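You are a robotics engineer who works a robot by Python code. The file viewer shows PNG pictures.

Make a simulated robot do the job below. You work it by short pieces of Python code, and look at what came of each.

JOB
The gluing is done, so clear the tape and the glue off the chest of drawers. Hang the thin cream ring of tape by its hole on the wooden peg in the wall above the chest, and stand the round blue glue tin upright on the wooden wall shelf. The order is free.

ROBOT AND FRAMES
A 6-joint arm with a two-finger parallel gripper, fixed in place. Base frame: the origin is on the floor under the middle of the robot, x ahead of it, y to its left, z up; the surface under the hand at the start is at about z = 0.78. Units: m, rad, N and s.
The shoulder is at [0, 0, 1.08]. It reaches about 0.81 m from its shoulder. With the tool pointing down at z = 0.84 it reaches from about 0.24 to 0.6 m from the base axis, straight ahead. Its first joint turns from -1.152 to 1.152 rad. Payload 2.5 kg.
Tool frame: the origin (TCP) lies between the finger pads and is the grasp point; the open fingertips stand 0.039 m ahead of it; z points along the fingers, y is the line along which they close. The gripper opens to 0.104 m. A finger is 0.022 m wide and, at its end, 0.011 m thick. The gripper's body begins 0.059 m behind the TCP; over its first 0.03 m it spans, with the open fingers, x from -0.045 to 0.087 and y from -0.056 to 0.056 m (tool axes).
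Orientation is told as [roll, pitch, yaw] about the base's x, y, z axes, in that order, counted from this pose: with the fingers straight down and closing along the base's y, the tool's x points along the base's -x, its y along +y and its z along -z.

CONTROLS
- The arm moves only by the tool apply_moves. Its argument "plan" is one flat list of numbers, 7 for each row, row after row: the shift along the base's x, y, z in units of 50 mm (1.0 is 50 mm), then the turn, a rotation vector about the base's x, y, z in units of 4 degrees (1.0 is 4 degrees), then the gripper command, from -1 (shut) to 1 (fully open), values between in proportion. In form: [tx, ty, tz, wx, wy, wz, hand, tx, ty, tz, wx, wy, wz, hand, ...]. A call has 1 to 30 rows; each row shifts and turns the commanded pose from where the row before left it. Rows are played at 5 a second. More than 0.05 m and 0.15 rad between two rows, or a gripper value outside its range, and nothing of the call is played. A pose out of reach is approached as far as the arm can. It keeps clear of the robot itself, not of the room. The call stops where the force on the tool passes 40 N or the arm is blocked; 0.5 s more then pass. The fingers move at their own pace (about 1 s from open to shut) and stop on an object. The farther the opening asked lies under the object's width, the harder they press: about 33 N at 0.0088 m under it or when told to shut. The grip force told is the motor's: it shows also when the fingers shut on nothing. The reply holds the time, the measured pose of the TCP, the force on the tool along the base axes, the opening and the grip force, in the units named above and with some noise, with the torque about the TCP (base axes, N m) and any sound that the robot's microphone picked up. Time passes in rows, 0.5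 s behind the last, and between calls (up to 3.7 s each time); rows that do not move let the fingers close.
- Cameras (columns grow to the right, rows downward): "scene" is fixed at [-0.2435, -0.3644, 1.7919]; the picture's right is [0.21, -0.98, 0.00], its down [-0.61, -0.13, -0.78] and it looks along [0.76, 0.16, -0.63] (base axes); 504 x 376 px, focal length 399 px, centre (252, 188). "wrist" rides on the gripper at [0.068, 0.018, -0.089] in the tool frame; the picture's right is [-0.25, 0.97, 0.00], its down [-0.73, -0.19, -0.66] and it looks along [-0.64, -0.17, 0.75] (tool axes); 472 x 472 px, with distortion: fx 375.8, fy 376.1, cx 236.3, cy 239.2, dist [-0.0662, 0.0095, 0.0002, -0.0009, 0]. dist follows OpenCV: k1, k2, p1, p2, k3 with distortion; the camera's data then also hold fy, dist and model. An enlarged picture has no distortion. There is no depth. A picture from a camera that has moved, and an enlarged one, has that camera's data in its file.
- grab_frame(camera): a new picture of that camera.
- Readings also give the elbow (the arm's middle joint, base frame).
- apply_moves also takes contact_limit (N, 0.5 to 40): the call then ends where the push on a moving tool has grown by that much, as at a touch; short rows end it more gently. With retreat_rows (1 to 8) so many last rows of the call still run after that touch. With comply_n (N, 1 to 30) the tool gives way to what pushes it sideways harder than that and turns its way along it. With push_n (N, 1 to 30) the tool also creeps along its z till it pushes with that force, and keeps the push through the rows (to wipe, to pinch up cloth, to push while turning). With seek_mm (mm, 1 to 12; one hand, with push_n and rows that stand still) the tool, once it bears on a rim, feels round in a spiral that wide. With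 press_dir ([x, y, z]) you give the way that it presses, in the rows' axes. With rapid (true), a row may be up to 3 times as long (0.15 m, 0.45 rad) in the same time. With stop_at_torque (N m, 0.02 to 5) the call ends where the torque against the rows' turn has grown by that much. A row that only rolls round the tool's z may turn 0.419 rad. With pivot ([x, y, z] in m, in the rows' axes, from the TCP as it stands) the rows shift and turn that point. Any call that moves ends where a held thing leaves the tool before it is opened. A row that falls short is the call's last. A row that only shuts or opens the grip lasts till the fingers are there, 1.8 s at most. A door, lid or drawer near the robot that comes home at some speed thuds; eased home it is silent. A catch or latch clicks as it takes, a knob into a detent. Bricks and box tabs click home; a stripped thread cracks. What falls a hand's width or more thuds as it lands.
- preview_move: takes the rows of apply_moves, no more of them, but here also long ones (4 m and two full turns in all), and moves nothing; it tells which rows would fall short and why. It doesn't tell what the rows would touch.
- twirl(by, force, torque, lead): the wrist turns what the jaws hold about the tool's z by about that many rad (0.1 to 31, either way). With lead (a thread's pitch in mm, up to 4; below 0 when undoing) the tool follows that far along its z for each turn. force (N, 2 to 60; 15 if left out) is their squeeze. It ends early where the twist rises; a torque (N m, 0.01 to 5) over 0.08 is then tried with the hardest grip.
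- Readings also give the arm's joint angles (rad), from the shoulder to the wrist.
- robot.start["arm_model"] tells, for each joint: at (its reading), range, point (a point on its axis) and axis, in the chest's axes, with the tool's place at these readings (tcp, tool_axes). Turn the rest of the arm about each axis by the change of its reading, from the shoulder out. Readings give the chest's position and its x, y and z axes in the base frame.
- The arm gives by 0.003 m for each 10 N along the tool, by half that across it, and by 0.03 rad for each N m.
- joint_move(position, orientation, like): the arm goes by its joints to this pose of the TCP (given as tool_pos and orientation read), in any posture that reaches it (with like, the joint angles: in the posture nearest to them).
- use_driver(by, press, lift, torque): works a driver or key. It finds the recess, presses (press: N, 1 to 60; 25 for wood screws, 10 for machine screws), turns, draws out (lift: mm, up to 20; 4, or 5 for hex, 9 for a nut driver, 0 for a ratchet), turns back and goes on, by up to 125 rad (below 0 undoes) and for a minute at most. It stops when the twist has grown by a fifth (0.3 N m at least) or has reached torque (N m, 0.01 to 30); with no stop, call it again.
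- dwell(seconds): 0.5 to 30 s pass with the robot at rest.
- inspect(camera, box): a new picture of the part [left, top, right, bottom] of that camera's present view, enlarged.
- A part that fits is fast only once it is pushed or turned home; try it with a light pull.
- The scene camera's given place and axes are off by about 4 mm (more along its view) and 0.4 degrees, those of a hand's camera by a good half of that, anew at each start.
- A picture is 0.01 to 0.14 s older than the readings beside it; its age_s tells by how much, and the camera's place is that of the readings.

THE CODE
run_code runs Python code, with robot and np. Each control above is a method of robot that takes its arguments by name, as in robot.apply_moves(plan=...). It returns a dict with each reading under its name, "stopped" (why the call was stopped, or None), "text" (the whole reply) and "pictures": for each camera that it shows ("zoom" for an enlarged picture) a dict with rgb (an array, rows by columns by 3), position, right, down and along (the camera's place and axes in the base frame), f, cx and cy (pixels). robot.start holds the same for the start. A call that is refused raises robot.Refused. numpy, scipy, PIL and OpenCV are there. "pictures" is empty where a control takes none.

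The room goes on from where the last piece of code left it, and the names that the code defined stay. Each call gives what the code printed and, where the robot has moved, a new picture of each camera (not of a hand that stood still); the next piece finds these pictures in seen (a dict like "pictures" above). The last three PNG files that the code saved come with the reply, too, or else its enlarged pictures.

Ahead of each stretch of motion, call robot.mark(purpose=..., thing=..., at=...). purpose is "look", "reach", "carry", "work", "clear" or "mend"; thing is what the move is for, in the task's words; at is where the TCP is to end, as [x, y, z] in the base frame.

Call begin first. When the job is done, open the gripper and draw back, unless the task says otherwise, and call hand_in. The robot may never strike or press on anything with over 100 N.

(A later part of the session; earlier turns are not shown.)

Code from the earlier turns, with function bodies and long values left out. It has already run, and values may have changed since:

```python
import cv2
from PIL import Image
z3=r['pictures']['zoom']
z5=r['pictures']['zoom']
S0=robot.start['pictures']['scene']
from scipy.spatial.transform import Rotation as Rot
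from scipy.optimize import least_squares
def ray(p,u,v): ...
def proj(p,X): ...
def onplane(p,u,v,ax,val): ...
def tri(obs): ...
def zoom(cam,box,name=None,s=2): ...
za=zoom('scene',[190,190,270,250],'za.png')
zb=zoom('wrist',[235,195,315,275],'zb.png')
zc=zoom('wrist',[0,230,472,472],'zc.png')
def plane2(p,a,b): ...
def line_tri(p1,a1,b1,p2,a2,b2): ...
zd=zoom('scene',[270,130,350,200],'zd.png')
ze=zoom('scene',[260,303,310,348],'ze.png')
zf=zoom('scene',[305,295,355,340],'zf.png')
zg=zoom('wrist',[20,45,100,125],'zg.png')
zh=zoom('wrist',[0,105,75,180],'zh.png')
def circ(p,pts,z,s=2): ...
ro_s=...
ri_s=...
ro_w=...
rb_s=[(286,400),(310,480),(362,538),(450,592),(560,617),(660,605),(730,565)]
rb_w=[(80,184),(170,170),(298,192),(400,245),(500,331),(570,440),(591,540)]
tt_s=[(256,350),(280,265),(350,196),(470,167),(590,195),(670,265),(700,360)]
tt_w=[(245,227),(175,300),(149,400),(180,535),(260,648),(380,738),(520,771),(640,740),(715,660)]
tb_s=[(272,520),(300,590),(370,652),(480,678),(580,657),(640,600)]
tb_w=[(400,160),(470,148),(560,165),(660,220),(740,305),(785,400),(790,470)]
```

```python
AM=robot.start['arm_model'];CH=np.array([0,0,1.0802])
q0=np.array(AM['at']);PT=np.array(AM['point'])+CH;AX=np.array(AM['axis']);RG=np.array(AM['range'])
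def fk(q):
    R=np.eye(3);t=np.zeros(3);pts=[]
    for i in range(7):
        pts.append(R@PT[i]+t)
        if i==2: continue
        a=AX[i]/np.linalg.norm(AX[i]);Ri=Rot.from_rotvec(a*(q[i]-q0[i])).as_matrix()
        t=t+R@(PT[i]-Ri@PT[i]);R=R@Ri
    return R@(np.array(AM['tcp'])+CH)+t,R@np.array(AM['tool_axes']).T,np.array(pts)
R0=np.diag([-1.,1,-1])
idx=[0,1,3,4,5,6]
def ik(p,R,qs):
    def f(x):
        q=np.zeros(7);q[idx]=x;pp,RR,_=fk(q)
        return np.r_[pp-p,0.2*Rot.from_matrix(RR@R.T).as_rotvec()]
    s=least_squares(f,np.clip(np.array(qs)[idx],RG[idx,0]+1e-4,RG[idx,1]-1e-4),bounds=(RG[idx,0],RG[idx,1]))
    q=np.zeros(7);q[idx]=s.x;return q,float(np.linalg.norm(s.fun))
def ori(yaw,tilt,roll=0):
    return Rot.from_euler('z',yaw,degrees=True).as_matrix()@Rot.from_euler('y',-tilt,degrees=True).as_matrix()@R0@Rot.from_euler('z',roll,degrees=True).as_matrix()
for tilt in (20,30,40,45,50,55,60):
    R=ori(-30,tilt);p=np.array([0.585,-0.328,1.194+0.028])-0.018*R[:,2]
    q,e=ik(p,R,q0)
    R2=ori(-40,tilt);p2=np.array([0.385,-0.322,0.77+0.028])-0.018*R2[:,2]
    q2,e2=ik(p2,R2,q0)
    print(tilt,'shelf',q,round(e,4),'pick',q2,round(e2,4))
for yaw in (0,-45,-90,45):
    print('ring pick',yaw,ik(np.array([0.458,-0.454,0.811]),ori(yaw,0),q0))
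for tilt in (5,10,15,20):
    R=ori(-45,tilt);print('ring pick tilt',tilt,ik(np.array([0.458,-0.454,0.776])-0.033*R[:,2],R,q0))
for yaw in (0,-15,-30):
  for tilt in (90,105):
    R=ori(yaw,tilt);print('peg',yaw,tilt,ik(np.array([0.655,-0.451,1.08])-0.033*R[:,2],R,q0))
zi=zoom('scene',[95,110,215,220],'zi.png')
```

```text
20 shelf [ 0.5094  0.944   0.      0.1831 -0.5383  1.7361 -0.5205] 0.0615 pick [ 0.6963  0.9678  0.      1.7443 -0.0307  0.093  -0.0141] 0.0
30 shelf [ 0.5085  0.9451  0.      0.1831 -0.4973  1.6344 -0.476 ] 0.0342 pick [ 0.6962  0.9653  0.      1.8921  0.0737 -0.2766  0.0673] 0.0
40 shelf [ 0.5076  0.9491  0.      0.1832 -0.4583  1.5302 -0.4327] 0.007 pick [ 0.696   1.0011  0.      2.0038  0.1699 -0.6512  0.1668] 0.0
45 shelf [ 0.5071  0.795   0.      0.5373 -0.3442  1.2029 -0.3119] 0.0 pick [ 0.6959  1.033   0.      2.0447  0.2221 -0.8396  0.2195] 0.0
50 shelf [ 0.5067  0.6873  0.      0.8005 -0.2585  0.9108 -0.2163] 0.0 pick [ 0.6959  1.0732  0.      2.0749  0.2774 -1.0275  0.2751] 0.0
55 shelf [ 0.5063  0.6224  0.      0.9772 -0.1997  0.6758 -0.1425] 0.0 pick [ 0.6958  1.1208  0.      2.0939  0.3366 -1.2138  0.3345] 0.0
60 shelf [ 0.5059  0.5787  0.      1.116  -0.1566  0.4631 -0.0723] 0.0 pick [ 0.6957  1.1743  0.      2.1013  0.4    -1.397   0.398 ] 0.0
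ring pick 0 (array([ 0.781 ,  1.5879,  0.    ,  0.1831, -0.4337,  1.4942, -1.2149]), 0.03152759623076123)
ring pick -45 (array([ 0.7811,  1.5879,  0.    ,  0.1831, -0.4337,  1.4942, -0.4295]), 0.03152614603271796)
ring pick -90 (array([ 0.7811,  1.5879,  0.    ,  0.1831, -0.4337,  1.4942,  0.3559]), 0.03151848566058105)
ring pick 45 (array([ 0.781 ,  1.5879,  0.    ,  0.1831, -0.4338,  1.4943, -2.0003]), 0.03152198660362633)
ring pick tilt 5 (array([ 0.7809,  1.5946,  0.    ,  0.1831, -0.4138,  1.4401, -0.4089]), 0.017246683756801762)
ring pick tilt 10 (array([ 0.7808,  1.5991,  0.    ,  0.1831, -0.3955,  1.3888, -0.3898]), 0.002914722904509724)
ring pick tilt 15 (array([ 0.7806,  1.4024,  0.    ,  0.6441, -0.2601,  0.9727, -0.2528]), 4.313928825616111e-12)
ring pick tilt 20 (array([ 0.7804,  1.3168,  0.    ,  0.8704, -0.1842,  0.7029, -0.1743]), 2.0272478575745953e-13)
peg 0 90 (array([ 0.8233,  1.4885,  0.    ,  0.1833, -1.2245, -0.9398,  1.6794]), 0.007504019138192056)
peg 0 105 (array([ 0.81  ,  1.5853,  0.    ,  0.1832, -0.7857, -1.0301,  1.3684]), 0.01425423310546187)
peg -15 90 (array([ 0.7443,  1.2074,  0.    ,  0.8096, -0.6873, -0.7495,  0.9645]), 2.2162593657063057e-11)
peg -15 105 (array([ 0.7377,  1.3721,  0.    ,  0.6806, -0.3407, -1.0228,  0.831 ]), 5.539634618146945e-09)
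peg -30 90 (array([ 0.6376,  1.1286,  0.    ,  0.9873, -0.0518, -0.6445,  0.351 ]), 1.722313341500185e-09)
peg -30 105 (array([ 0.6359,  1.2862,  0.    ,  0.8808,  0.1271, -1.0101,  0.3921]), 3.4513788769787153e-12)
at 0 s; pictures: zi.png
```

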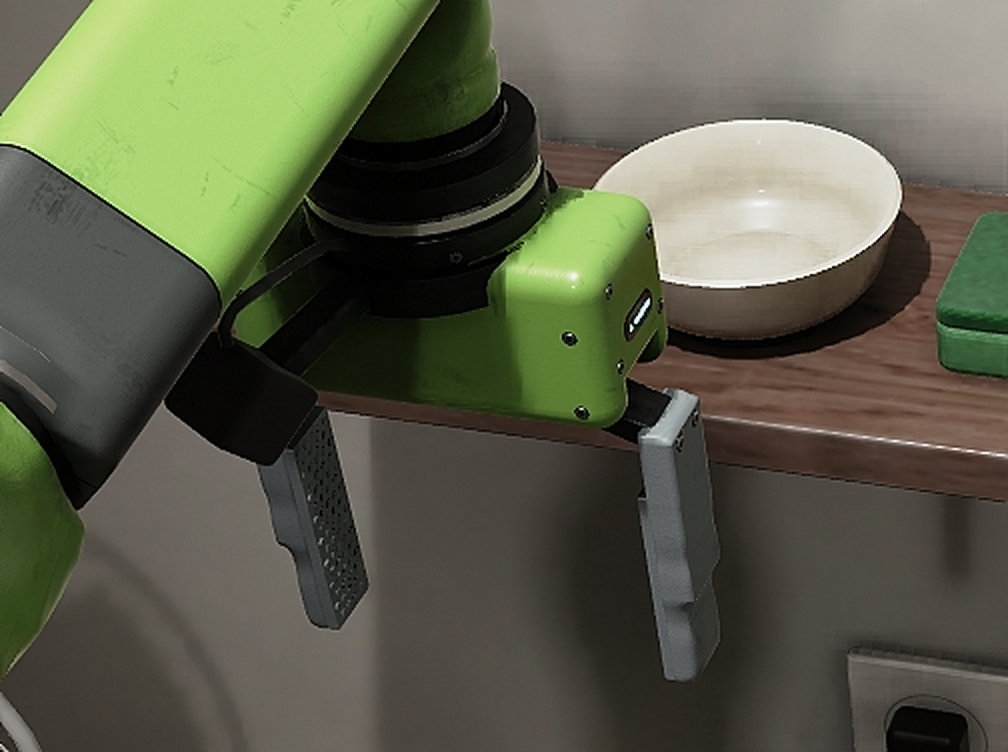

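```python
def pose(r): return np.array(r['tool_pos'],float),Rot.from_euler('xyz',r['orientation']).as_matrix()@R0
def rows(p,R,poses,hand):
    out=[];hand=np.broadcast_to(hand,(len(poses),))
    for (pp,RR),h in zip(poses,hand):
        d=pp-p;w=Rot.from_matrix(RR@R.T).as_rotvec()
        assert np.linalg.norm(d)<0.05 and np.linalg.norm(w)<0.15,(d,w)
        out+=list(d/0.05)+list(np.degrees(w)/4)+[float(h)];p,R=pp,RR
    return [float(x) for x in out]
def ease(n,a=0.3):
    t=(np.arange(n*20)+.5)/(n*20);v=np.minimum(1,np.minimum(t,1-t)/a);v=np.sin(v*np.pi/2)
    c=np.cumsum(v)/v.sum();return c[19::20]
def hcmd(w): return float(np.clip(2*w/0.104-1,-1,1))
def az(p): return np.degrees(np.arctan2(p[1],p[0]))
def check(poses,q,verbose=True):
    for p,R in poses:
        q,e=ik(p,R,q)
        if verbose: print(p,q.round(2),round(e,4),'wrist',fk(q)[2][5].round(3))
    return q
for yaw in (-5,-10,-15,-20):
  for tilt in (50,55):
    R=ori(yaw,tilt);print(yaw,tilt,ik(np.array([0.585,-0.333,1.194+0.03+0.02])-0.02*R[:,2],R,q0))
TILT=53
tin=np.array([0.384,-0.322,0.77])
Rg=ori(az(tin),TILT);pg=tin+[0,0,0.030]-0.02*Rg[:,2]
pre=pg-0.06*Rg[:,2]+[0,0,0.025]
cur=robot.start;p0,Rs=pose(cur)
P=[]
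for s in ease(18):
    a=az(p0)+(az(pre)-az(p0))*(1-(1-s)**1.4);r=np.hypot(*p0[:2])*(1-s)+np.hypot(*pre[:2])*s+0.04*np.sin(np.pi*s)
    P.append((np.array([r*np.cos(np.radians(a)),r*np.sin(np.radians(a)),p0[2]*(1-s)+pre[2]*s]),ori(a,TILT*s,az(p0)*(1-s))))
check(P,q0)
plan=rows(p0,Rs,P,1)
print(robot.preview_move(plan=plan)['text'])
```

```text
-5 50 (array([ 0.6583,  0.9496,  0.    ,  0.1832,  0.0222,  1.4815, -0.9701]), 0.001808396026348406)
-5 55 (array([ 0.6715,  0.7668,  0.    ,  0.6204,  0.2721,  1.1346, -1.0271]), 1.378437503779275e-09)
-10 50 (array([ 0.6328,  0.8403,  0.    ,  0.4107,  0.0256,  1.301 , -0.8533]), 6.494726888423537e-12)
-10 55 (array([ 0.6435,  0.7156,  0.    ,  0.719 ,  0.2353,  1.0147, -0.8981]), 2.8480826712845e-13)
-15 50 (array([ 0.6052,  0.7816,  0.    ,  0.5298, -0.0152,  1.1852, -0.7193]), 6.925855348853838e-09)
-15 55 (array([ 0.6134,  0.68  ,  0.    ,  0.7859,  0.1663,  0.9196, -0.7466]), 1.0145702532263994e-09)
-20 50 (array([ 0.5761,  0.7486,  0.    ,  0.5948, -0.0876,  1.1121, -0.5744]), 3.0454076191568974e-12)
-20 55 (array([ 0.5817,  0.6562,  0.    ,  0.8298,  0.0651,  0.849 , -0.5742]), 9.754677711487719e-12)
code8:30: RuntimeWarning: invalid value encountered in scalar power
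  a=az(p0)+(az(pre)-az(p0))*(1-(1-s)**1.4);r=np.hypot(*p0[:2])*(1-s)+np.hypot(*pre[:2])*s+0.04*np.sin(np.pi*s)
[ 0.3406 -0.0363  1.2772] [ 0.11  0.17  0.    1.18 -0.79  2.22 -0.89] 0.0 wrist [ 0.339 -0.036  1.486]
[ 0.3462 -0.0456  1.265 ] [ 0.13  0.16  0.    1.24 -0.72  2.1  -0.81] 0.0 wrist [ 0.338 -0.045  1.473]
[ 0.3544 -0.0606  1.2458] [ 0.17  0.15  0.    1.33 -0.62  1.92 -0.71] 0.0 wrist [ 0.338 -0.058  1.454]
[ 0.3636 -0.0804  1.2212] [ 0.22  0.14  0.    1.44 -0.52  1.71 -0.61] 0.0 wrist [ 0.336 -0.074  1.428]
[ 0.3722 -0.1033  1.1933] [ 0.27  0.14  0.    1.55 -0.43  1.48 -0.51] 0.0 wrist [ 0.332 -0.092  1.398]
[ 0.3787 -0.1271  1.1643] [ 0.32  0.15  0.    1.66 -0.35  1.26 -0.42] 0.0 wrist [ 0.327 -0.11   1.365]
[ 0.3825 -0.1505  1.1353] [ 0.38  0.16  0.    1.76 -0.28  1.03 -0.34] 0.0 wrist [ 0.319 -0.126  1.332]
[ 0.3836 -0.1731  1.1063] [ 0.42  0.19  0.    1.86 -0.21  0.81 -0.27] 0.0 wrist [ 0.31  -0.14   1.298]
[ 0.3822 -0.1943  1.0773] [ 0.47  0.22  0.    1.96 -0.15  0.58 -0.2 ] 0.0 wrist [ 0.299 -0.152  1.264]
[ 0.3784 -0.2138  1.0483] [ 0.51  0.27  0.    2.05 -0.09  0.34 -0.13] 0.0 wrist [ 0.287 -0.162  1.228]
[ 0.3727 -0.2312  1.0193] [ 0.56  0.32  0.    2.14 -0.02  0.1  -0.06] 0.0 wrist [ 0.274 -0.17   1.192]
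[ 0.3654 -0.2464  0.9903] [ 0.59  0.4   0.    2.21  0.04 -0.15  0.01] 0.0 wrist [ 0.26  -0.175  1.155]
[ 0.3573 -0.2592  0.9613] [ 0.63  0.49  0.    2.28  0.1  -0.41  0.08] 0.0 wrist [ 0.245 -0.178  1.117]
[ 0.3492 -0.2691  0.9334] [ 0.66  0.6   0.    2.33  0.17 -0.66  0.16] 0.0 wrist [ 0.232 -0.179  1.08 ]
[ 0.3424 -0.2758  0.9088] [ 0.68  0.7   0.    2.35  0.23 -0.89  0.22] 0.0 wrist [ 0.221 -0.178  1.047]
[ 0.3378 -0.2794  0.8895] [ 0.69  0.8   0.    2.37  0.29 -1.06  0.28] 0.0 wrist [ 0.213 -0.176  1.021]
[ 0.3355 -0.2808  0.8773] [ 0.7   0.86  0.    2.37  0.32 -1.17  0.32] 0.0 wrist [ 0.209 -0.175  1.004]
numpy/linalg/_linalg.py:2431: RuntimeWarning: invalid value encountered in det
  r = _umath_linalg.det(a, signature=signature)
Traceback (most recent call last):
  File "code8", line 32, in <module>
    check(P,q0)
    ~~~~~^^^^^^
  File "code8", line 17, in check
    q,e=ik(p,R,q)
        ~~^^^^^^^
  File "code7", line 18, in ik
    s=least_squares(f,np.clip(np.array(qs)[idx],RG[idx,0]+1e-4,RG[idx,1]-1e-4),bounds=(RG[idx,0],RG[idx,1]))
  File "code7", line 17, in f
    return np.r_[pp-p,0.2*Rot.from_matrix(RR@R.T).as_rotvec()]
                          ~~~~~~~~~~~~~~~^^^^^^^^
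numpy.linalg.LinAlgError: SVD did not converge
at 0 s; pictures: none, as the robot has not moved
```

```python
def ease(n,a=0.3):
    t=(np.arange(n*20)+.5)/(n*20);v=np.minimum(1,np.minimum(t,1-t)/a);v=np.sin(v*np.pi/2)
    c=np.cumsum(v)/v.sum();return np.clip(c[19::20],0,1)
P=[]
for s in ease(18):
    a=az(p0)+(az(pre)-az(p0))*(1-(1-s)**1.4);r=np.hypot(*p0[:2])*(1-s)+np.hypot(*pre[:2])*s+0.015*np.sin(np.pi*s)
    P.append((np.array([r*np.cos(np.radians(a)),r*np.sin(np.radians(a)),p0[2]*(1-s)+pre[2]*s]),ori(a,TILT*s,az(p0)*(1-s))))
print(check(P,q0,False),pre,pg)
plan=rows(p0,Rs,P,1)
print(robot.preview_move(plan=plan)['text'])
```

```text
[ 0.698   0.8781  0.      2.3661  0.3319 -1.207   0.332 ] [ 0.335  -0.2809  0.8731] [ 0.3718 -0.3117  0.812 ]
every row is in reach
at 0 s; pictures: scene, wrist
```

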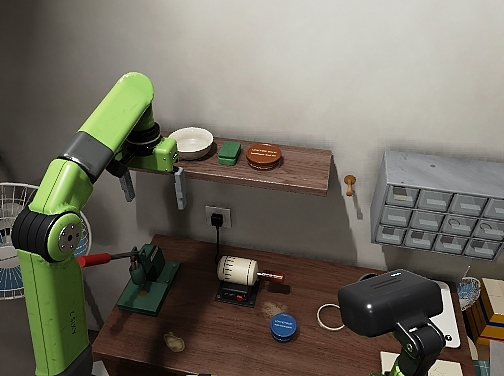

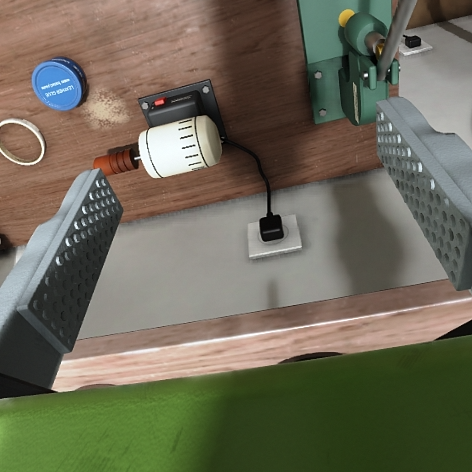

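```python
robot.mark(purpose='reach',thing='round blue glue tin',at=[float(x) for x in pg])
cur=robot.apply_moves(plan=plan);print(cur['text'])
cmd=P[-1]
```

```text
t: 4.0
tool_pos: [0.3365, -0.2807, 0.8732]
orientation: [0.0, -0.927, -0.696]
ft_force: [-0.9, -0.4, -0.4]
moment: [-0.01, 0.01, 0.02]
opening: 0.1043
finger_force: 0.0
joint angles: [0.695, 0.878, 0.0, 2.367, 0.335, -1.211, 0.333]
elbow: [0.2091, -0.1733, 1.2732]
joints allow a turn about the tool's z of: [2.618, -3.316]
chest position: [-0.0002, 0.0, 1.0802]
chest axes: [[1.0, 0.0, 0.0], [0.0, 1.0, 0.0], [0.0, 0.0, 1.0]]
at 4 s; pictures: scene, wrist
```

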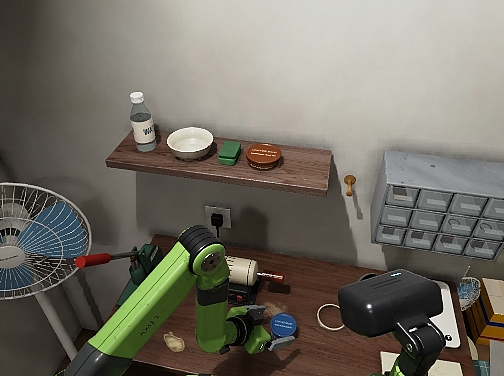

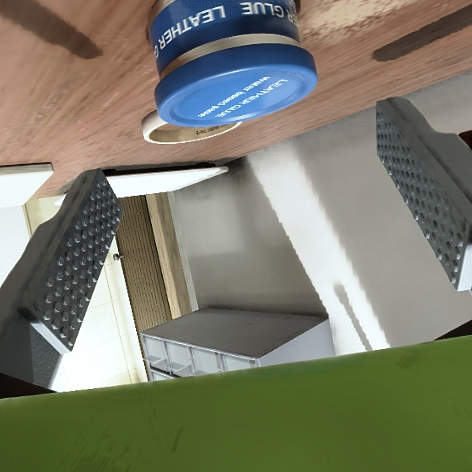

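```python
W1=seen['wrist'];S1=seen['scene']
def circle3(c,r,n=(0,0,1),N=72):
    n=np.array(n,float);n/=np.linalg.norm(n);a=np.cross(n,[0,1,0.01]);a/=np.linalg.norm(a);b=np.cross(n,a)
    t=np.linspace(0,2*np.pi,N);return np.array(c)+r*(np.outer(np.cos(t),a)+np.outer(np.sin(t),b))
def overlay(p,curves,name,s=2):
    im=cv2.resize(p['rgb'],None,fx=s,fy=s,interpolation=cv2.INTER_CUBIC)
    cols=[(255,0,0),(0,255,0),(255,255,0),(0,255,255),(255,0,255)]
    for i,c in enumerate(curves):
        for u,v in proj(p,c)*s:
            if abs(u)<5000 and abs(v)<5000: cv2.circle(im,(int(round(u)),int(round(v))),1,cols[i%5],-1)
    Image.fromarray(im).save(name)
zj=zoom('wrist',[130,0,330,200],'zj.png')
overlay(zj,[circle3([0.384,-0.322,0.807],0.0367),circle3([0.384,-0.322,0.77],0.034),circle3([0.458,-0.454,0.78],0.0425)],'ov.png')
zk=zoom('wrist',[130,230,380,400],'zk.png')
print(zj['position'])
```

```text
[ 0.2615 -0.1948  0.8726]
at 4 s; pictures: zj.png, ov.png, zk.png
```

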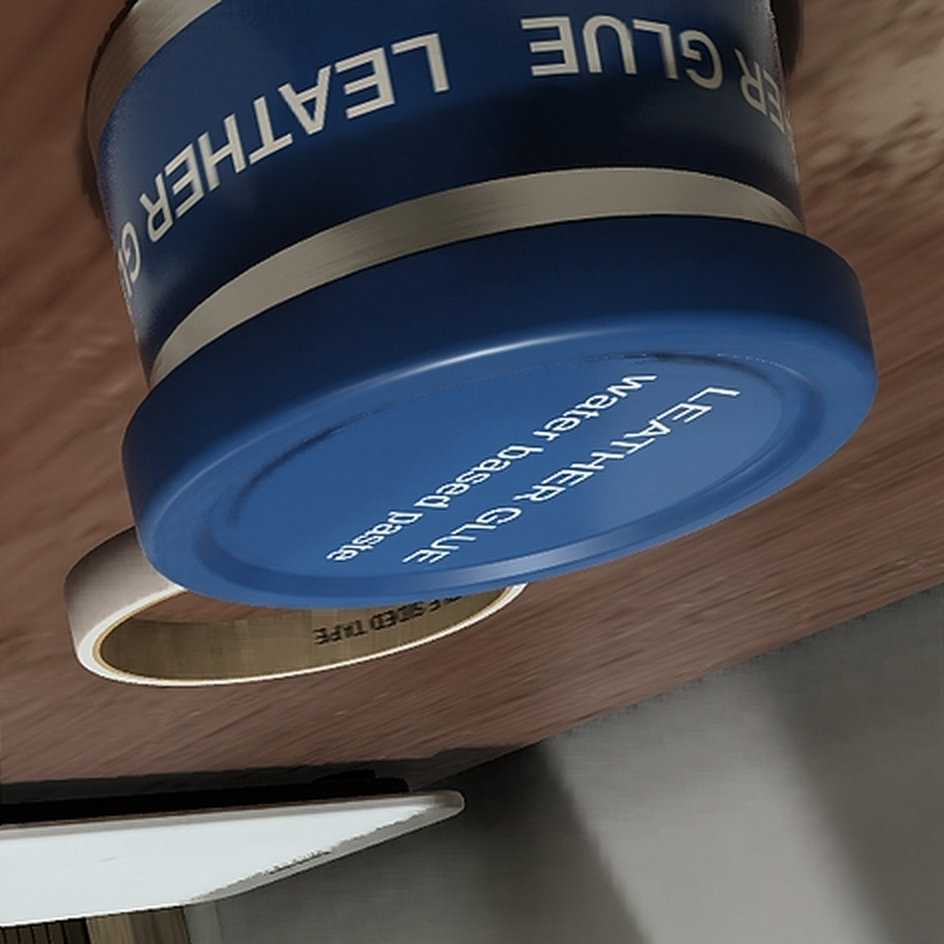

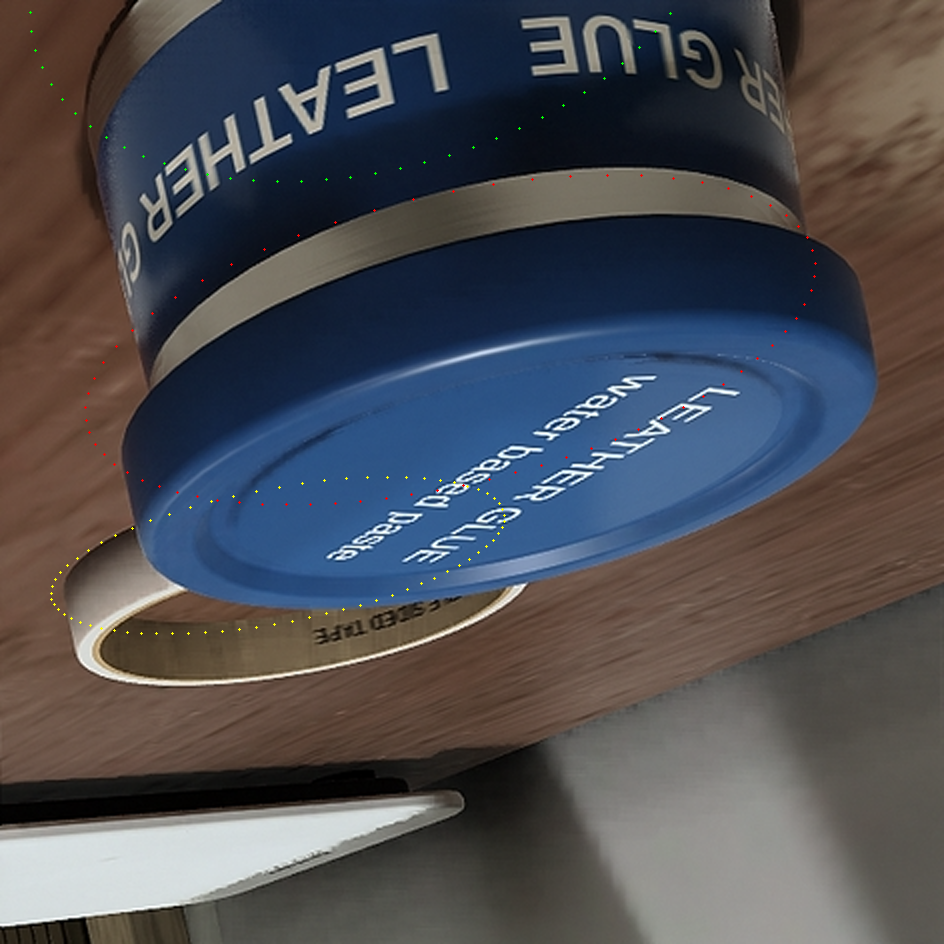

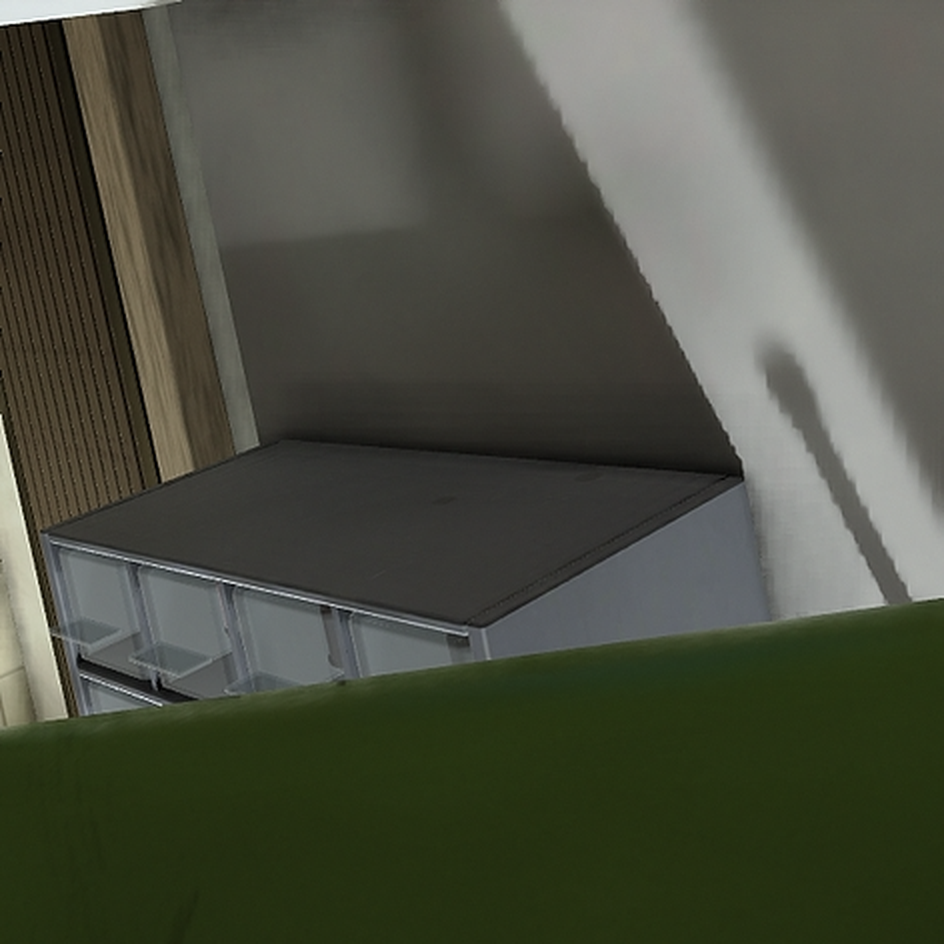

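```python
zl=zoom('scene',[362,140,504,265],'zl.png')
zm=zoom('scene',[225,290,305,360],'zm.png')
zn=zoom('wrist',[0,0,472,472],'zn.png')
print('L',tri([(zj,738/2,392/2),(zg,636/2,523/2)]))
print('L2',tri([(zj,709/2,388/2),(zg,622/2,491/2)]))
print('E',tri([(zj,437/2,566/2),(zg,326/2,612/2)]))
print('w',tri([(zj,655/2,377/2),(zg,591/2,431/2)]))
```

```text
L (array([ 0.3926, -0.2939,  0.8199]), [0.0002792596987388173, 0.0002792596987388538])
L2 (array([ 0.3884, -0.2936,  0.8199]), [0.0004342030213241659, 0.0004342030213242611])
E (array([ 0.3924, -0.3392,  0.8208]), [3.1317045181528676e-05, 3.1317045181676466e-05])
w (array([ 0.3807, -0.2933,  0.8199]), [0.0002841964837660811, 0.0002841964837659572])
at 4 s; pictures: zl.png, zm.png, zn.png
```

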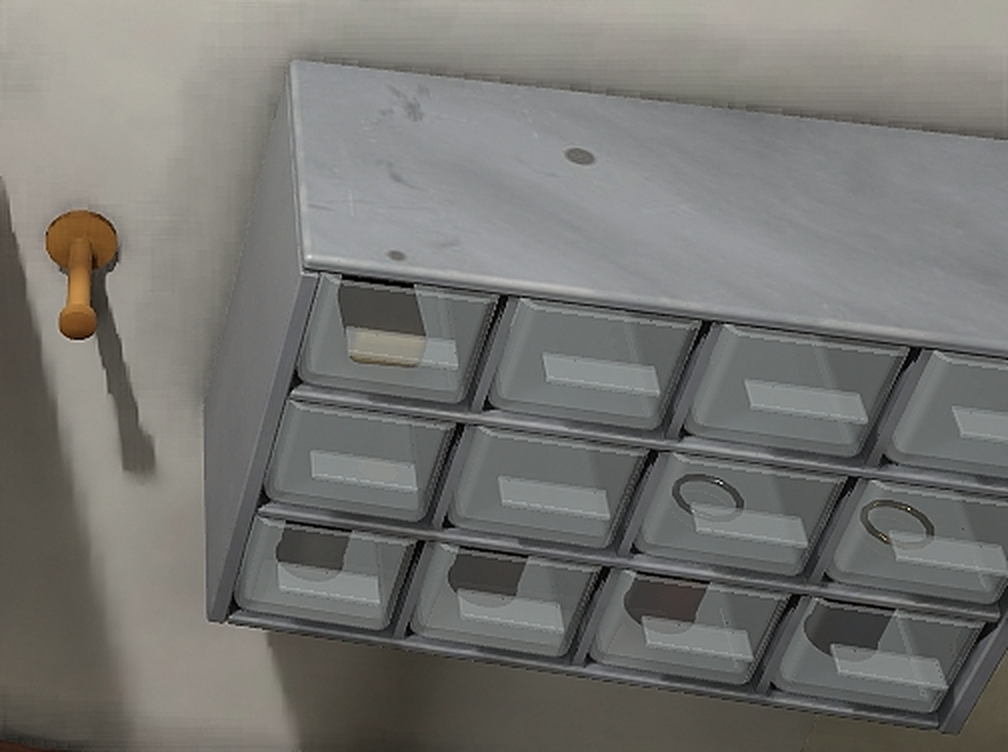

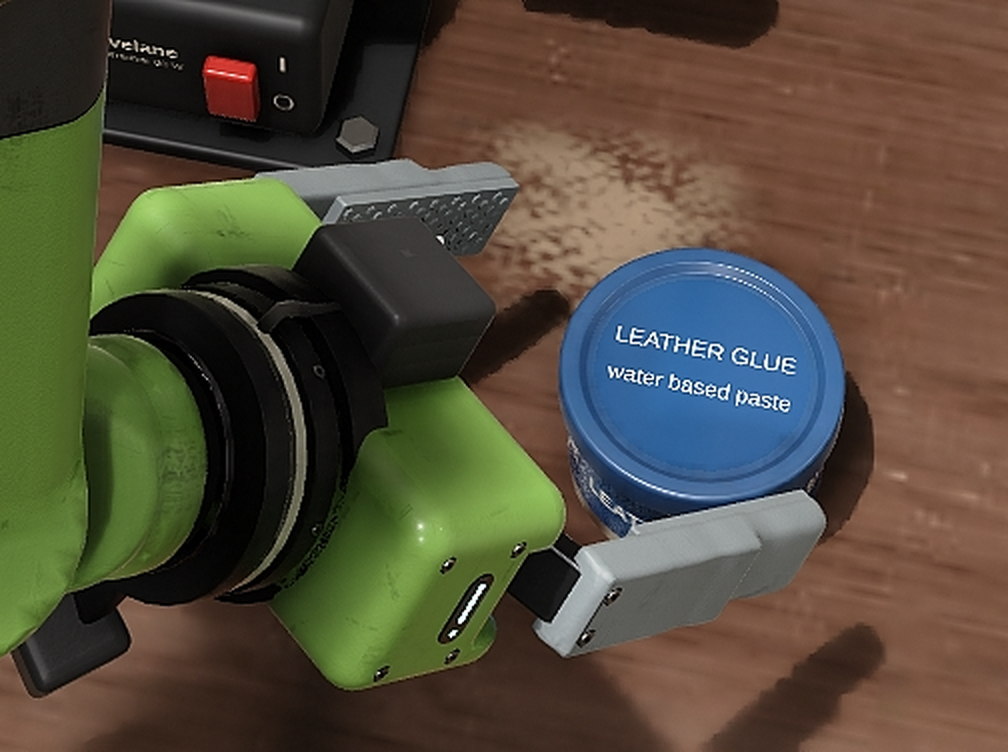

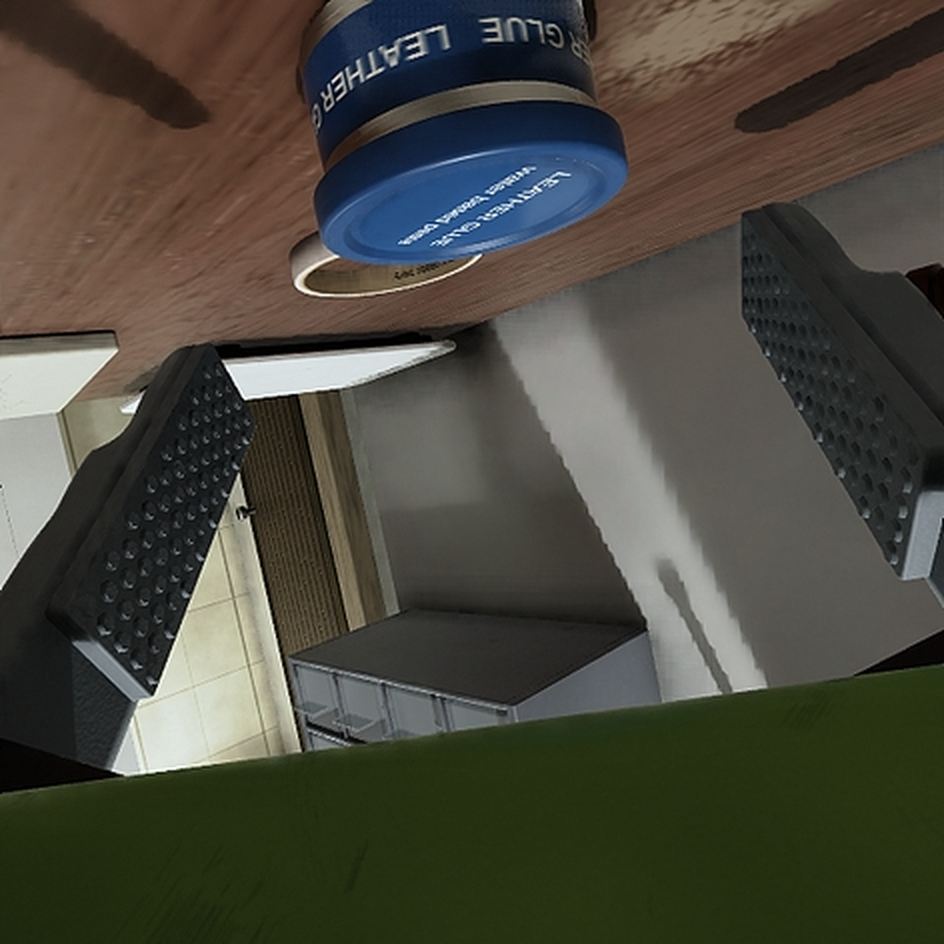

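```python
def key(p): return tuple(np.round(p['position'],2))
def is_scene(p): return abs(p['position'][2]-1.7919)<1e-3
def corr(p,x):
    B=np.array([p['right'],p['down'],p['along']]).T
    q=dict(p);Bn=B@Rot.from_rotvec(x[:3]).as_matrix()
    q['right'],q['down'],q['along']=Bn.T;q['position']=np.array(p['position'])+B@x[3:6];return q
TR={
'L':[(ze,344,313),(zg,622,491),(zj,709,388)],
'E':[(ze,625,342),(zg,326,612),(zj,437,566)],
'w':[(ze,332,350),(zg,591,431),(zj,655,377)],
's1':[(za,214,430),(zb,712,230)],'s2':[(za,520,476),(zb,148,340)],'s3':[(za,512,232),(zb,176,758)],'s4':[(za,196,188),(zb,792,645)],
'cabFL':[(zl,208,620),(zk,486,627)],'cabFR':[(zl,958,733),(zk,42,532)],'cabBL':[(zl,205,402),(zk,743,477)],
'tab1':[(zf,362,538),(zh,298,192)],'tab2':[(zf,370,500),(zh,268,226)],
'bolt':[(zm,357,132),(z5,857,408)],
}
p1,R1=pose(cur)
def T(p,R,v): return p+R@np.array(v)
KN=[(zn,213,345,T(p1,R1,[0.011,-0.052,0.039])),(zn,255,420,T(p1,R1,[-0.011,-0.052,0.039])),(zn,742,211,T(p1,R1,[0.011,0.052,0.039])),(zn,742,316,T(p1,R1,[-0.011,0.052,0.039])),
    (zm,519,185,T(p1,R1,[-0.011,0.052,0.039])),(zm,483,252,T(p1,R1,[0.011,0.052,0.039])),
    (zi,338,630,T(p0,Rs,[0.011,0.052,0.039])),(zi,369,585,T(p0,Rs,[-0.011,0.052,0.039]))]
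for p,u,v,X in KN: print((u,v),proj(p,X)[0]*2)
def BA(verbose=True):
    global XS,XW,PTS,XP
    names=list(TR);X0=[tri([(p,u/2,v/2) for p,u,v in TR[n]])[0] for n in names]
    st=[]
    def sid(p):
        for i,s in enumerate(st):
            if np.linalg.norm(s-p['position'])<0.004: return i
        st.append(np.array(p['position']));return len(st)-1
    for n in names:
        for p,u,v in TR[n]:
            if not is_scene(p): sid(p)
    ns=len(st)
    def cam(p,x,noise=True):
        if is_scene(p): return corr(p,x[:6])
        if not noise: return corr(p,x[6:12])
        i=sid(p);return corr(p,x[6:12]+x[12+6*i:18+6*i])
    def res(x):
        r=[x[:3]/0.006,x[3:6]/np.array([0.004,0.004,0.008]),x[6:9]/0.004,x[9:12]/np.array([0.0025,0.0025,0.004])]
        for i in range(ns): r+=[x[12+6*i:15+6*i]/0.0015,x[15+6*i:18+6*i]/0.0005]
        for j,n in enumerate(names):
            X=x[12+6*ns+3*j:15+6*ns+3*j]
            for p,u,v in TR[n]:
                o,d=ray(cam(p,x),u/2,v/2);r.append(np.cross(d,X-o)/(0.0003+0.0006*np.linalg.norm(X-o)))
        for p,u,v,X in KN:
            o,d=ray(cam(p,x,False),u/2,v/2);r.append(np.cross(d,X-o)/0.0012)
        return np.concatenate(r)
    s=least_squares(res,np.r_[np.zeros(12+6*ns),np.ravel(X0)],x_scale=0.001,loss='soft_l1',f_scale=2)
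    x=s.x;XS=x[:6];XW=x[6:12];PTS={n:x[12+6*ns+3*j:15+6*ns+3*j] for j,n in enumerate(names)}
    print('cost',s.cost,'scene',XS,'wrist',XW)
    if verbose:
        for n in names: print(n,PTS[n],np.round(tri([(cam(p,x),u/2,v/2) for p,u,v in TR[n]])[1],4))
def C(p): return corr(p,XS if is_scene(p) else XW)
BA()
zt=PTS['L'][2]
print('tin top',circ(C(ze),tt_s,zt-0.001),circ(C(zg),tt_w,zt-0.001))
for z in (0.775,0.78,0.785): print('tin bot',z,circ(C(ze),tb_s,z),circ(C(zg),tb_w,z))
for z in (0.787,0.79,0.793): print(z,circ(C(zf),ro_s,z),circ(C(zh),ro_w,z))
```

```text
(213, 345) [210.2265 333.2309]
(255, 420) [258.0792 418.0593]
(742, 211) [736.8422 203.2024]
(742, 316) [738.585  311.2197]
(519, 185) [502.4553 164.0245]
(483, 252) [461.3013 232.3246]
(338, 630) [333.467  626.0308]
(369, 585) [364.1684 581.3736]
cost 8.945303345790652 scene [ 0.0025 -0.0036 -0.0023 -0.0011  0.0001  0.0092] wrist [ 0.0013  0.0004  0.0009 -0.0007 -0.0012 -0.0002]
L [ 0.3863 -0.293   0.8189] [0.0002 0.0003 0.0002]
E [ 0.3906 -0.3384  0.8195] [0.0004 0.0002 0.0005]
w [ 0.3787 -0.2925  0.8189] [0.0002 0.0001 0.0002]
s1 [ 0.6626 -0.0159  0.8716] [0.0001 0.0001]
s2 [ 0.6633 -0.0983  0.8699] [0.0005 0.0005]
s3 [ 0.6689 -0.0979  0.9509] [0.0001 0.0001]
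s4 [ 0.6667 -0.0162  0.9534] [0.0006 0.0006]
cabFL [ 0.5292 -0.5113  1.0306] [0.0006 0.0006]
cabFR [ 0.5287 -0.8106  1.0307] [0.0006 0.0006]
cabBL [ 0.6705 -0.5142  1.0314] [0.0014 0.0014]
tab1 [ 0.4209 -0.4199  0.7808] [0.0002 0.0002]
tab2 [ 0.4215 -0.42    0.7909] [0. 0.]
bolt [ 0.4518 -0.2109  0.7917] [0.0004 0.0004]
tin top (array([ 0.3831, -0.316 ]), np.float64(0.0363), np.float64(0.00032)) (array([ 0.382 , -0.3168]), np.float64(0.0362), np.float64(0.00022))
tin bot 0.775 (array([ 0.3848, -0.3158]), np.float64(0.0333), np.float64(0.00023)) (array([ 0.3829, -0.3186]), np.float64(0.0328), np.float64(0.00018))
tin bot 0.78 (array([ 0.3818, -0.316 ]), np.float64(0.0332), np.float64(0.00023)) (array([ 0.3819, -0.3161]), np.float64(0.0326), np.float64(0.00018))
tin bot 0.785 (array([ 0.3787, -0.3163]), np.float64(0.033), np.float64(0.00023)) (array([ 0.381 , -0.3135]), np.float64(0.0323), np.float64(0.00018))
0.787 (array([ 0.4573, -0.4465]), np.float64(0.0419), np.float64(0.00021)) (array([ 0.4559, -0.4494]), np.float64(0.042), np.float64(0.00036))
0.79 (array([ 0.4552, -0.4462]), np.float64(0.0418), np.float64(0.00021)) (array([ 0.4549, -0.4471]), np.float64(0.0418), np.float64(0.00035))
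0.793 (array([ 0.4531, -0.446 ]), np.float64(0.0417), np.float64(0.00021)) (array([ 0.4539, -0.4449]), np.float64(0.0416), np.float64(0.00035))
at 4 s; pictures: none, as the robot has not moved
```

```python
from scipy.spatial.transform import Slerp
def slerp(Ra,Rb,s): return Rot.from_rotvec(s*Rot.from_matrix(Rb@Ra.T).as_rotvec()).as_matrix()@Ra
def bez(pts,s):
    pts=[np.array(p,float) for p in pts]
    while len(pts)>1: pts=[a*(1-s)+b*s for a,b in zip(pts[:-1],pts[1:])]
    return pts[0]
tin=np.array([0.3825,-0.316,0.78])
Rg=ori(az(tin),TILT);pg=tin+[0,0,0.029]-0.018*Rg[:,2]
p,R=pose(cur)
P=[(bez([p,pg-0.03*Rg[:,2],pg],s),slerp(R,Rg,s)) for s in ease(7)]
robot.mark(purpose='reach',thing='round blue glue tin',at=[float(x) for x in pg])
cur=robot.apply_moves(plan=rows(p,R,P+[P[-1]]*2,[1]*8+[hcmd(0.060)]));print(cur['text'],pg)
```

```text
t: 6.7
tool_pos: [0.3694, -0.3078, 0.8198]
orientation: [-0.002, -0.927, -0.688]
ft_force: [-0.3, 0.7, 0.9]
mean force: [0.01, 0.02, 0.02]
moment: [-0.05, 0.02, 0.01]
opening: 0.074
finger_force: 32.6
joint angles: [0.695, 1.063, 0.0, 2.133, 0.309, -1.148, 0.311]
elbow: [0.2337, -0.1928, 1.2148]
joints allow a turn about the tool's z of: [2.618, -3.316]
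chest position: [-0.0002, 0.0, 1.0802]
chest axes: [[1.0, 0.0, 0.0], [0.0, 1.0, 0.0], [0.0, 0.0, 1.0]] [ 0.3714 -0.3068  0.8198]
at 7 s; pictures: scene, wrist
```

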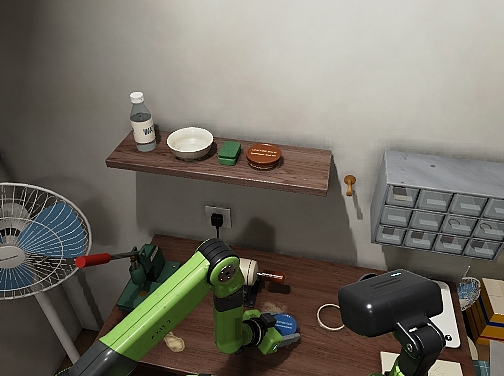

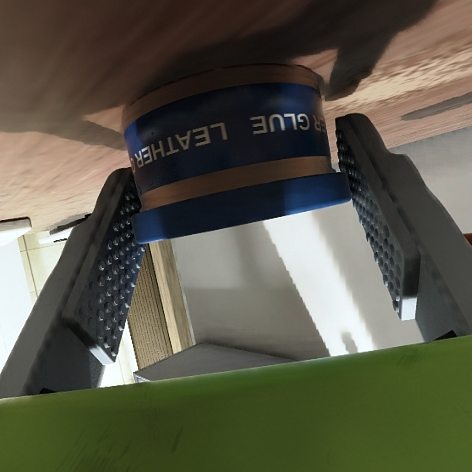

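```python
pG,RG_=pose(cur)
tin_t=RG_.T@(tin-pG); up_t=RG_.T@np.array([0,0,1.]); print(tin_t,up_t)
wx=0.673
Zd=C(zd)
c=onplane(Zd,737/2,221/2,0,wx);f=onplane(Zd,690/2,642/2,2,c[2]);f2=onplane(Zd,0,550/2,2,c[2]);fb=onplane(Zd,680/2,714/2,0,f[0])
print('shelf',c,f,f2,fb)
print('balm',circ(Zd,[(0,443),(60,440),(120,420),(165,385),(182,340)],c[2]),circ(Zd,[(0,141),(60,143),(130,168),(180,210),(198,255)],c[2]+0.028))
pb=onplane(Zd,933/2,540/2,0,wx-0.005);print('peg',pb,onplane(Zd,927/2,688/2,2,pb[2]),onplane(Zd,927/2,688/2,1,pb[1]))
zs=c[2]
place=np.array([0.578,-0.322,zs])
Rp=ori(-16,TILT);tin_t[1]=0
pp=place-Rp@tin_t
hov=pp+[0,0,0.022]
print(pp)
# cylindrical path: (r, az, z)
def cyl(p): return np.array([np.hypot(p[0],p[1]),az(p),p[2]])
def cart(c): return np.array([c[0]*np.cos(np.radians(c[1])),c[0]*np.sin(np.radians(c[1])),c[2]])
def arc(fn,n,a=0.25,wr=0.25):
    U=np.linspace(0,1,400);PP=[fn(u) for u in U]
    d=[np.hypot(np.linalg.norm(b[0]-a_[0]),wr*Rot.from_matrix(b[1]@a_[1].T).magnitude()) for a_,b in zip(PP[:-1],PP[1:])]
    L=np.r_[0,np.cumsum(d)];return [fn(np.interp(s*L[-1],L,U)) for s in ease(n,a)]
def sm(u,a,b): t=np.clip((u-a)/(b-a),0,1);return t*t*(3-2*t)
c0=cyl(pG);c1=cyl(hov)
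def fn(u):
    c=bez([c0,c0+[0,0,0.2],[0.47,-37,1.30],[0.50,-33,1.31],c1+[-0.04,0,0.03],c1],u)
    w=sm(c[0],0.555,c1[0])
    return cart(c),ori(c[1]*(1-w)+(-16)*w,TILT)
P=arc(fn,24)
q=np.array(cur['joint angles'])
for p,R in P:
    q,e=ik(p,R,q);print((p+R@tin_t),q.round(2),round(e,4))
plan=rows(pG,RG_,P,hcmd(0.060))
print(robot.preview_move(plan=plan)['text'])
zo=zoom('scene',[240,295,320,360],'zo.png')
```

```text
[0.0226 0.0021 0.0361] [-0.7998 -0.0012 -0.6002]
shelf [ 0.673  -0.3815  1.2046] [ 0.5041 -0.3811  1.2046] [ 0.5048 -0.2292  1.2046] [ 0.5041 -0.3813  1.1843]
balm (array([ 0.5856, -0.2144]), np.float64(0.0422), np.float64(0.00023)) (array([ 0.584 , -0.2143]), np.float64(0.0448), np.float64(0.00061))
peg [ 0.668  -0.4419  1.119 ] [ 0.6072 -0.4418  1.119 ] [ 0.6081 -0.4419  1.1183]
[ 0.5633 -0.3178  1.2444]
[ 0.3811 -0.3176  0.7841] [ 0.69  1.05  0.    2.14  0.31 -1.14  0.31] 0.0
[ 0.3811 -0.3175  0.7963] [ 0.69  1.01  0.    2.16  0.3  -1.11  0.3 ] 0.0
[ 0.3812 -0.3173  0.8157] [ 0.69  0.95  0.    2.18  0.29 -1.07  0.29] 0.0
[ 0.3814 -0.3168  0.841 ] [ 0.69  0.86  0.    2.21  0.27 -1.    0.27] 0.0
[ 0.3818 -0.3159  0.8704] [ 0.69  0.77  0.    2.23  0.24 -0.91  0.24] 0.0
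[ 0.3825 -0.3148  0.9019] [ 0.69  0.66  0.    2.24  0.21 -0.8   0.21] 0.0
[ 0.3836 -0.3134  0.9338] [ 0.69  0.56  0.    2.24  0.18 -0.68  0.18] 0.0
[ 0.385  -0.3119  0.9657] [ 0.68  0.47  0.    2.23  0.14 -0.55  0.14] 0.0
[ 0.3868 -0.3102  0.9975] [ 0.68  0.38  0.    2.2   0.11 -0.42  0.11] 0.0
[ 0.3893 -0.3084  1.0293] [ 0.67  0.3   0.    2.16  0.07 -0.28  0.07] 0.0
[ 0.3926 -0.3065  1.061 ] [ 0.66  0.24  0.    2.11  0.03 -0.14  0.04] 0.0
[ 0.3968 -0.3047  1.0926] [ 0.65  0.18  0.    2.04 -0.03 -0.01  0.03] 0.0
[ 0.4024 -0.3028  1.1239] [ 0.65  0.15  0.    1.96 -0.03  0.13 -0.03] 0.0
[ 0.41   -0.3011  1.1548] [ 0.63  0.13  0.    1.86 -0.07  0.27 -0.07] 0.0
[ 0.4206 -0.2998  1.1847] [ 0.62  0.13  0.    1.75 -0.1   0.4  -0.1 ] 0.0
[ 0.4358 -0.2991  1.2125] [ 0.6   0.15  0.    1.61 -0.13  0.53 -0.13] 0.0
[ 0.4578 -0.2998  1.2349] [ 0.58  0.21  0.    1.46 -0.16  0.64 -0.17] 0.0
[ 0.4865 -0.3027  1.247 ] [ 0.56  0.29  0.    1.29 -0.19  0.74 -0.19] 0.0
[ 0.5126 -0.306   1.2486] [ 0.56  0.38  0.    1.16 -0.11  0.8  -0.33] 0.0
[ 0.5332 -0.309   1.2458] [ 0.58  0.45  0.    1.05 -0.02  0.85 -0.48] 0.0
[ 0.5509 -0.3125  1.2409] [ 0.59  0.53  0.    0.94  0.05  0.92 -0.6 ] 0.0
[ 0.5655 -0.3166  1.2347] [ 0.59  0.6   0.    0.84  0.07  0.96 -0.67] 0.0
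[ 0.575  -0.3204  1.2289] [ 0.59  0.64  0.    0.78  0.07  0.99 -0.68] 0.0
[ 0.578  -0.322   1.2266] [ 0.59  0.66  0.    0.76  0.07  0.99 -0.68] 0.0
every row is in reach
at 7 s; pictures: scene, wrist, zo.png
```

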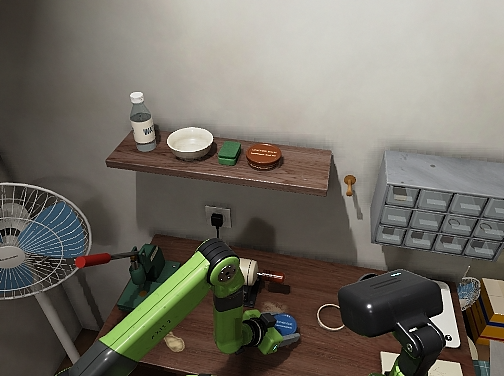

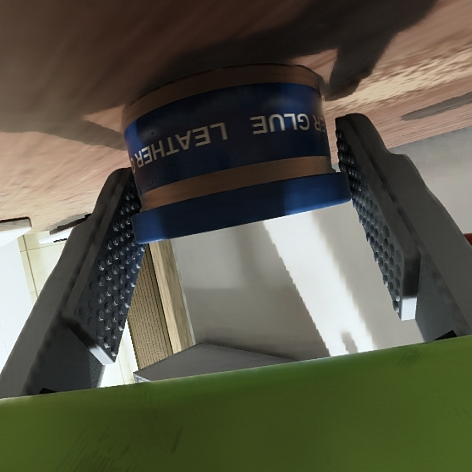

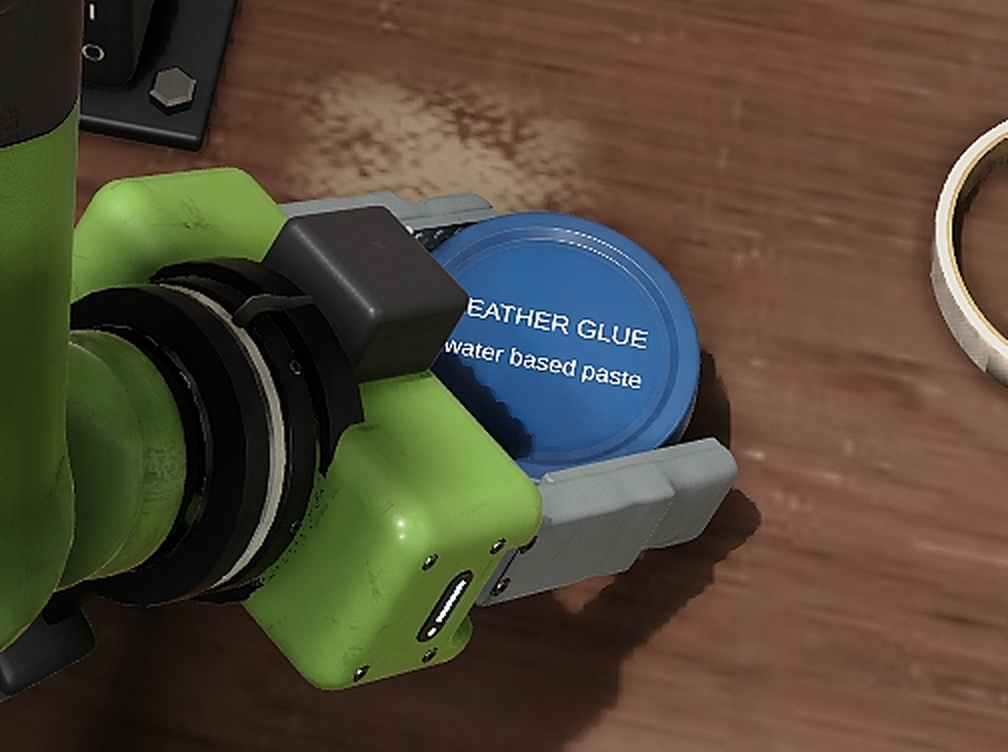

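```python
def fn(u):
    c=bez([c0,c0+[0,0,0.2],[0.45,-37,1.30],[0.48,-33,1.325],c1+[-0.04,0,0.03],c1],u)
    w=sm(c[0],0.53,c1[0])
    return cart(c),ori(c[1]*(1-w)+(-16)*w,TILT)
P=arc(fn,24)
print(np.array([p+R@tin_t for p,R in P])[12:])
plan=rows(pG,RG_,P+[P[-1]]*2,hcmd(0.060))
pv=robot.preview_move(plan=plan)['text'];print(pv)
assert 'every row' in pv
robot.mark(purpose='carry',thing='round blue glue tin',at=[float(x) for x in pp])
cur=robot.apply_moves(plan=plan);print(cur['text'],hov)
```

```text
[[ 0.3948 -0.2961  1.1311]
 [ 0.4018 -0.294   1.1628]
 [ 0.4124 -0.2924  1.1934]
 [ 0.4285 -0.2921  1.2214]
 [ 0.4524 -0.294   1.2426]
 [ 0.4811 -0.298   1.252 ]
 [ 0.5067 -0.3022  1.2523]
 [ 0.5293 -0.3066  1.2484]
 [ 0.5492 -0.3113  1.2422]
 [ 0.5651 -0.3163  1.235 ]
 [ 0.5749 -0.3204  1.229 ]
 [ 0.578  -0.322   1.2266]]
every row is in reach
t: 12.0
tool_pos: [0.5638, -0.3157, 1.2673]
orientation: [0.0, -0.921, -0.282]
ft_force: [0.4, 0.1, -0.9]
mean force: [0.13, 0.07, -1.08]
moment: [-0.02, 0.01, -0.01]
opening: 0.074
finger_force: 32.9
joint angles: [0.59, 0.654, 0.0, 0.763, 0.061, 0.995, -0.675]
elbow: [0.1861, -0.1214, 1.3225]
joints allow a turn about the tool's z of: [3.665, -2.269]
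chest position: [-0.0002, 0.0, 1.0802]
chest axes: [[1.0, 0.0, 0.0], [0.0, 1.0, 0.0], [0.0, 0.0, 1.0]] [ 0.5633 -0.3178  1.2664]
at 12 s; pictures: scene, wrist
```

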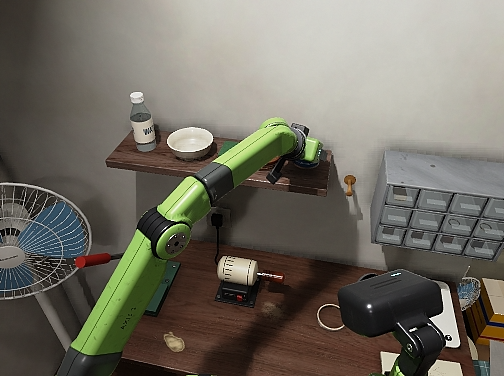

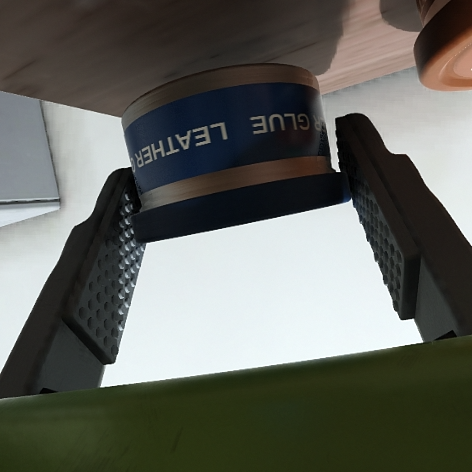

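```python
W2=seen['wrist']
def seg(a,b,N=60): return np.linspace(a,b,N)
shelf=[np.r_[seg([0.673,-0.3815,zs],[0.673,-0.1,zs]),seg([0.673,-0.3815,zs],[0.504,-0.3815,zs])],np.r_[circle3([0.585,-0.2144,zs],0.0422),circle3([0.585,-0.2144,zs+0.028],0.0448)]]
zp=zoom('wrist',[0,0,472,472]);overlay(C(zp),shelf,'ov.png')
zq=zoom('scene',[255,115,345,200],'zq.png')
zr=zoom('wrist',[0,80,160,240],'zr.png')
```

```text
at 12 s; pictures: ov.png, zq.png, zr.png
```

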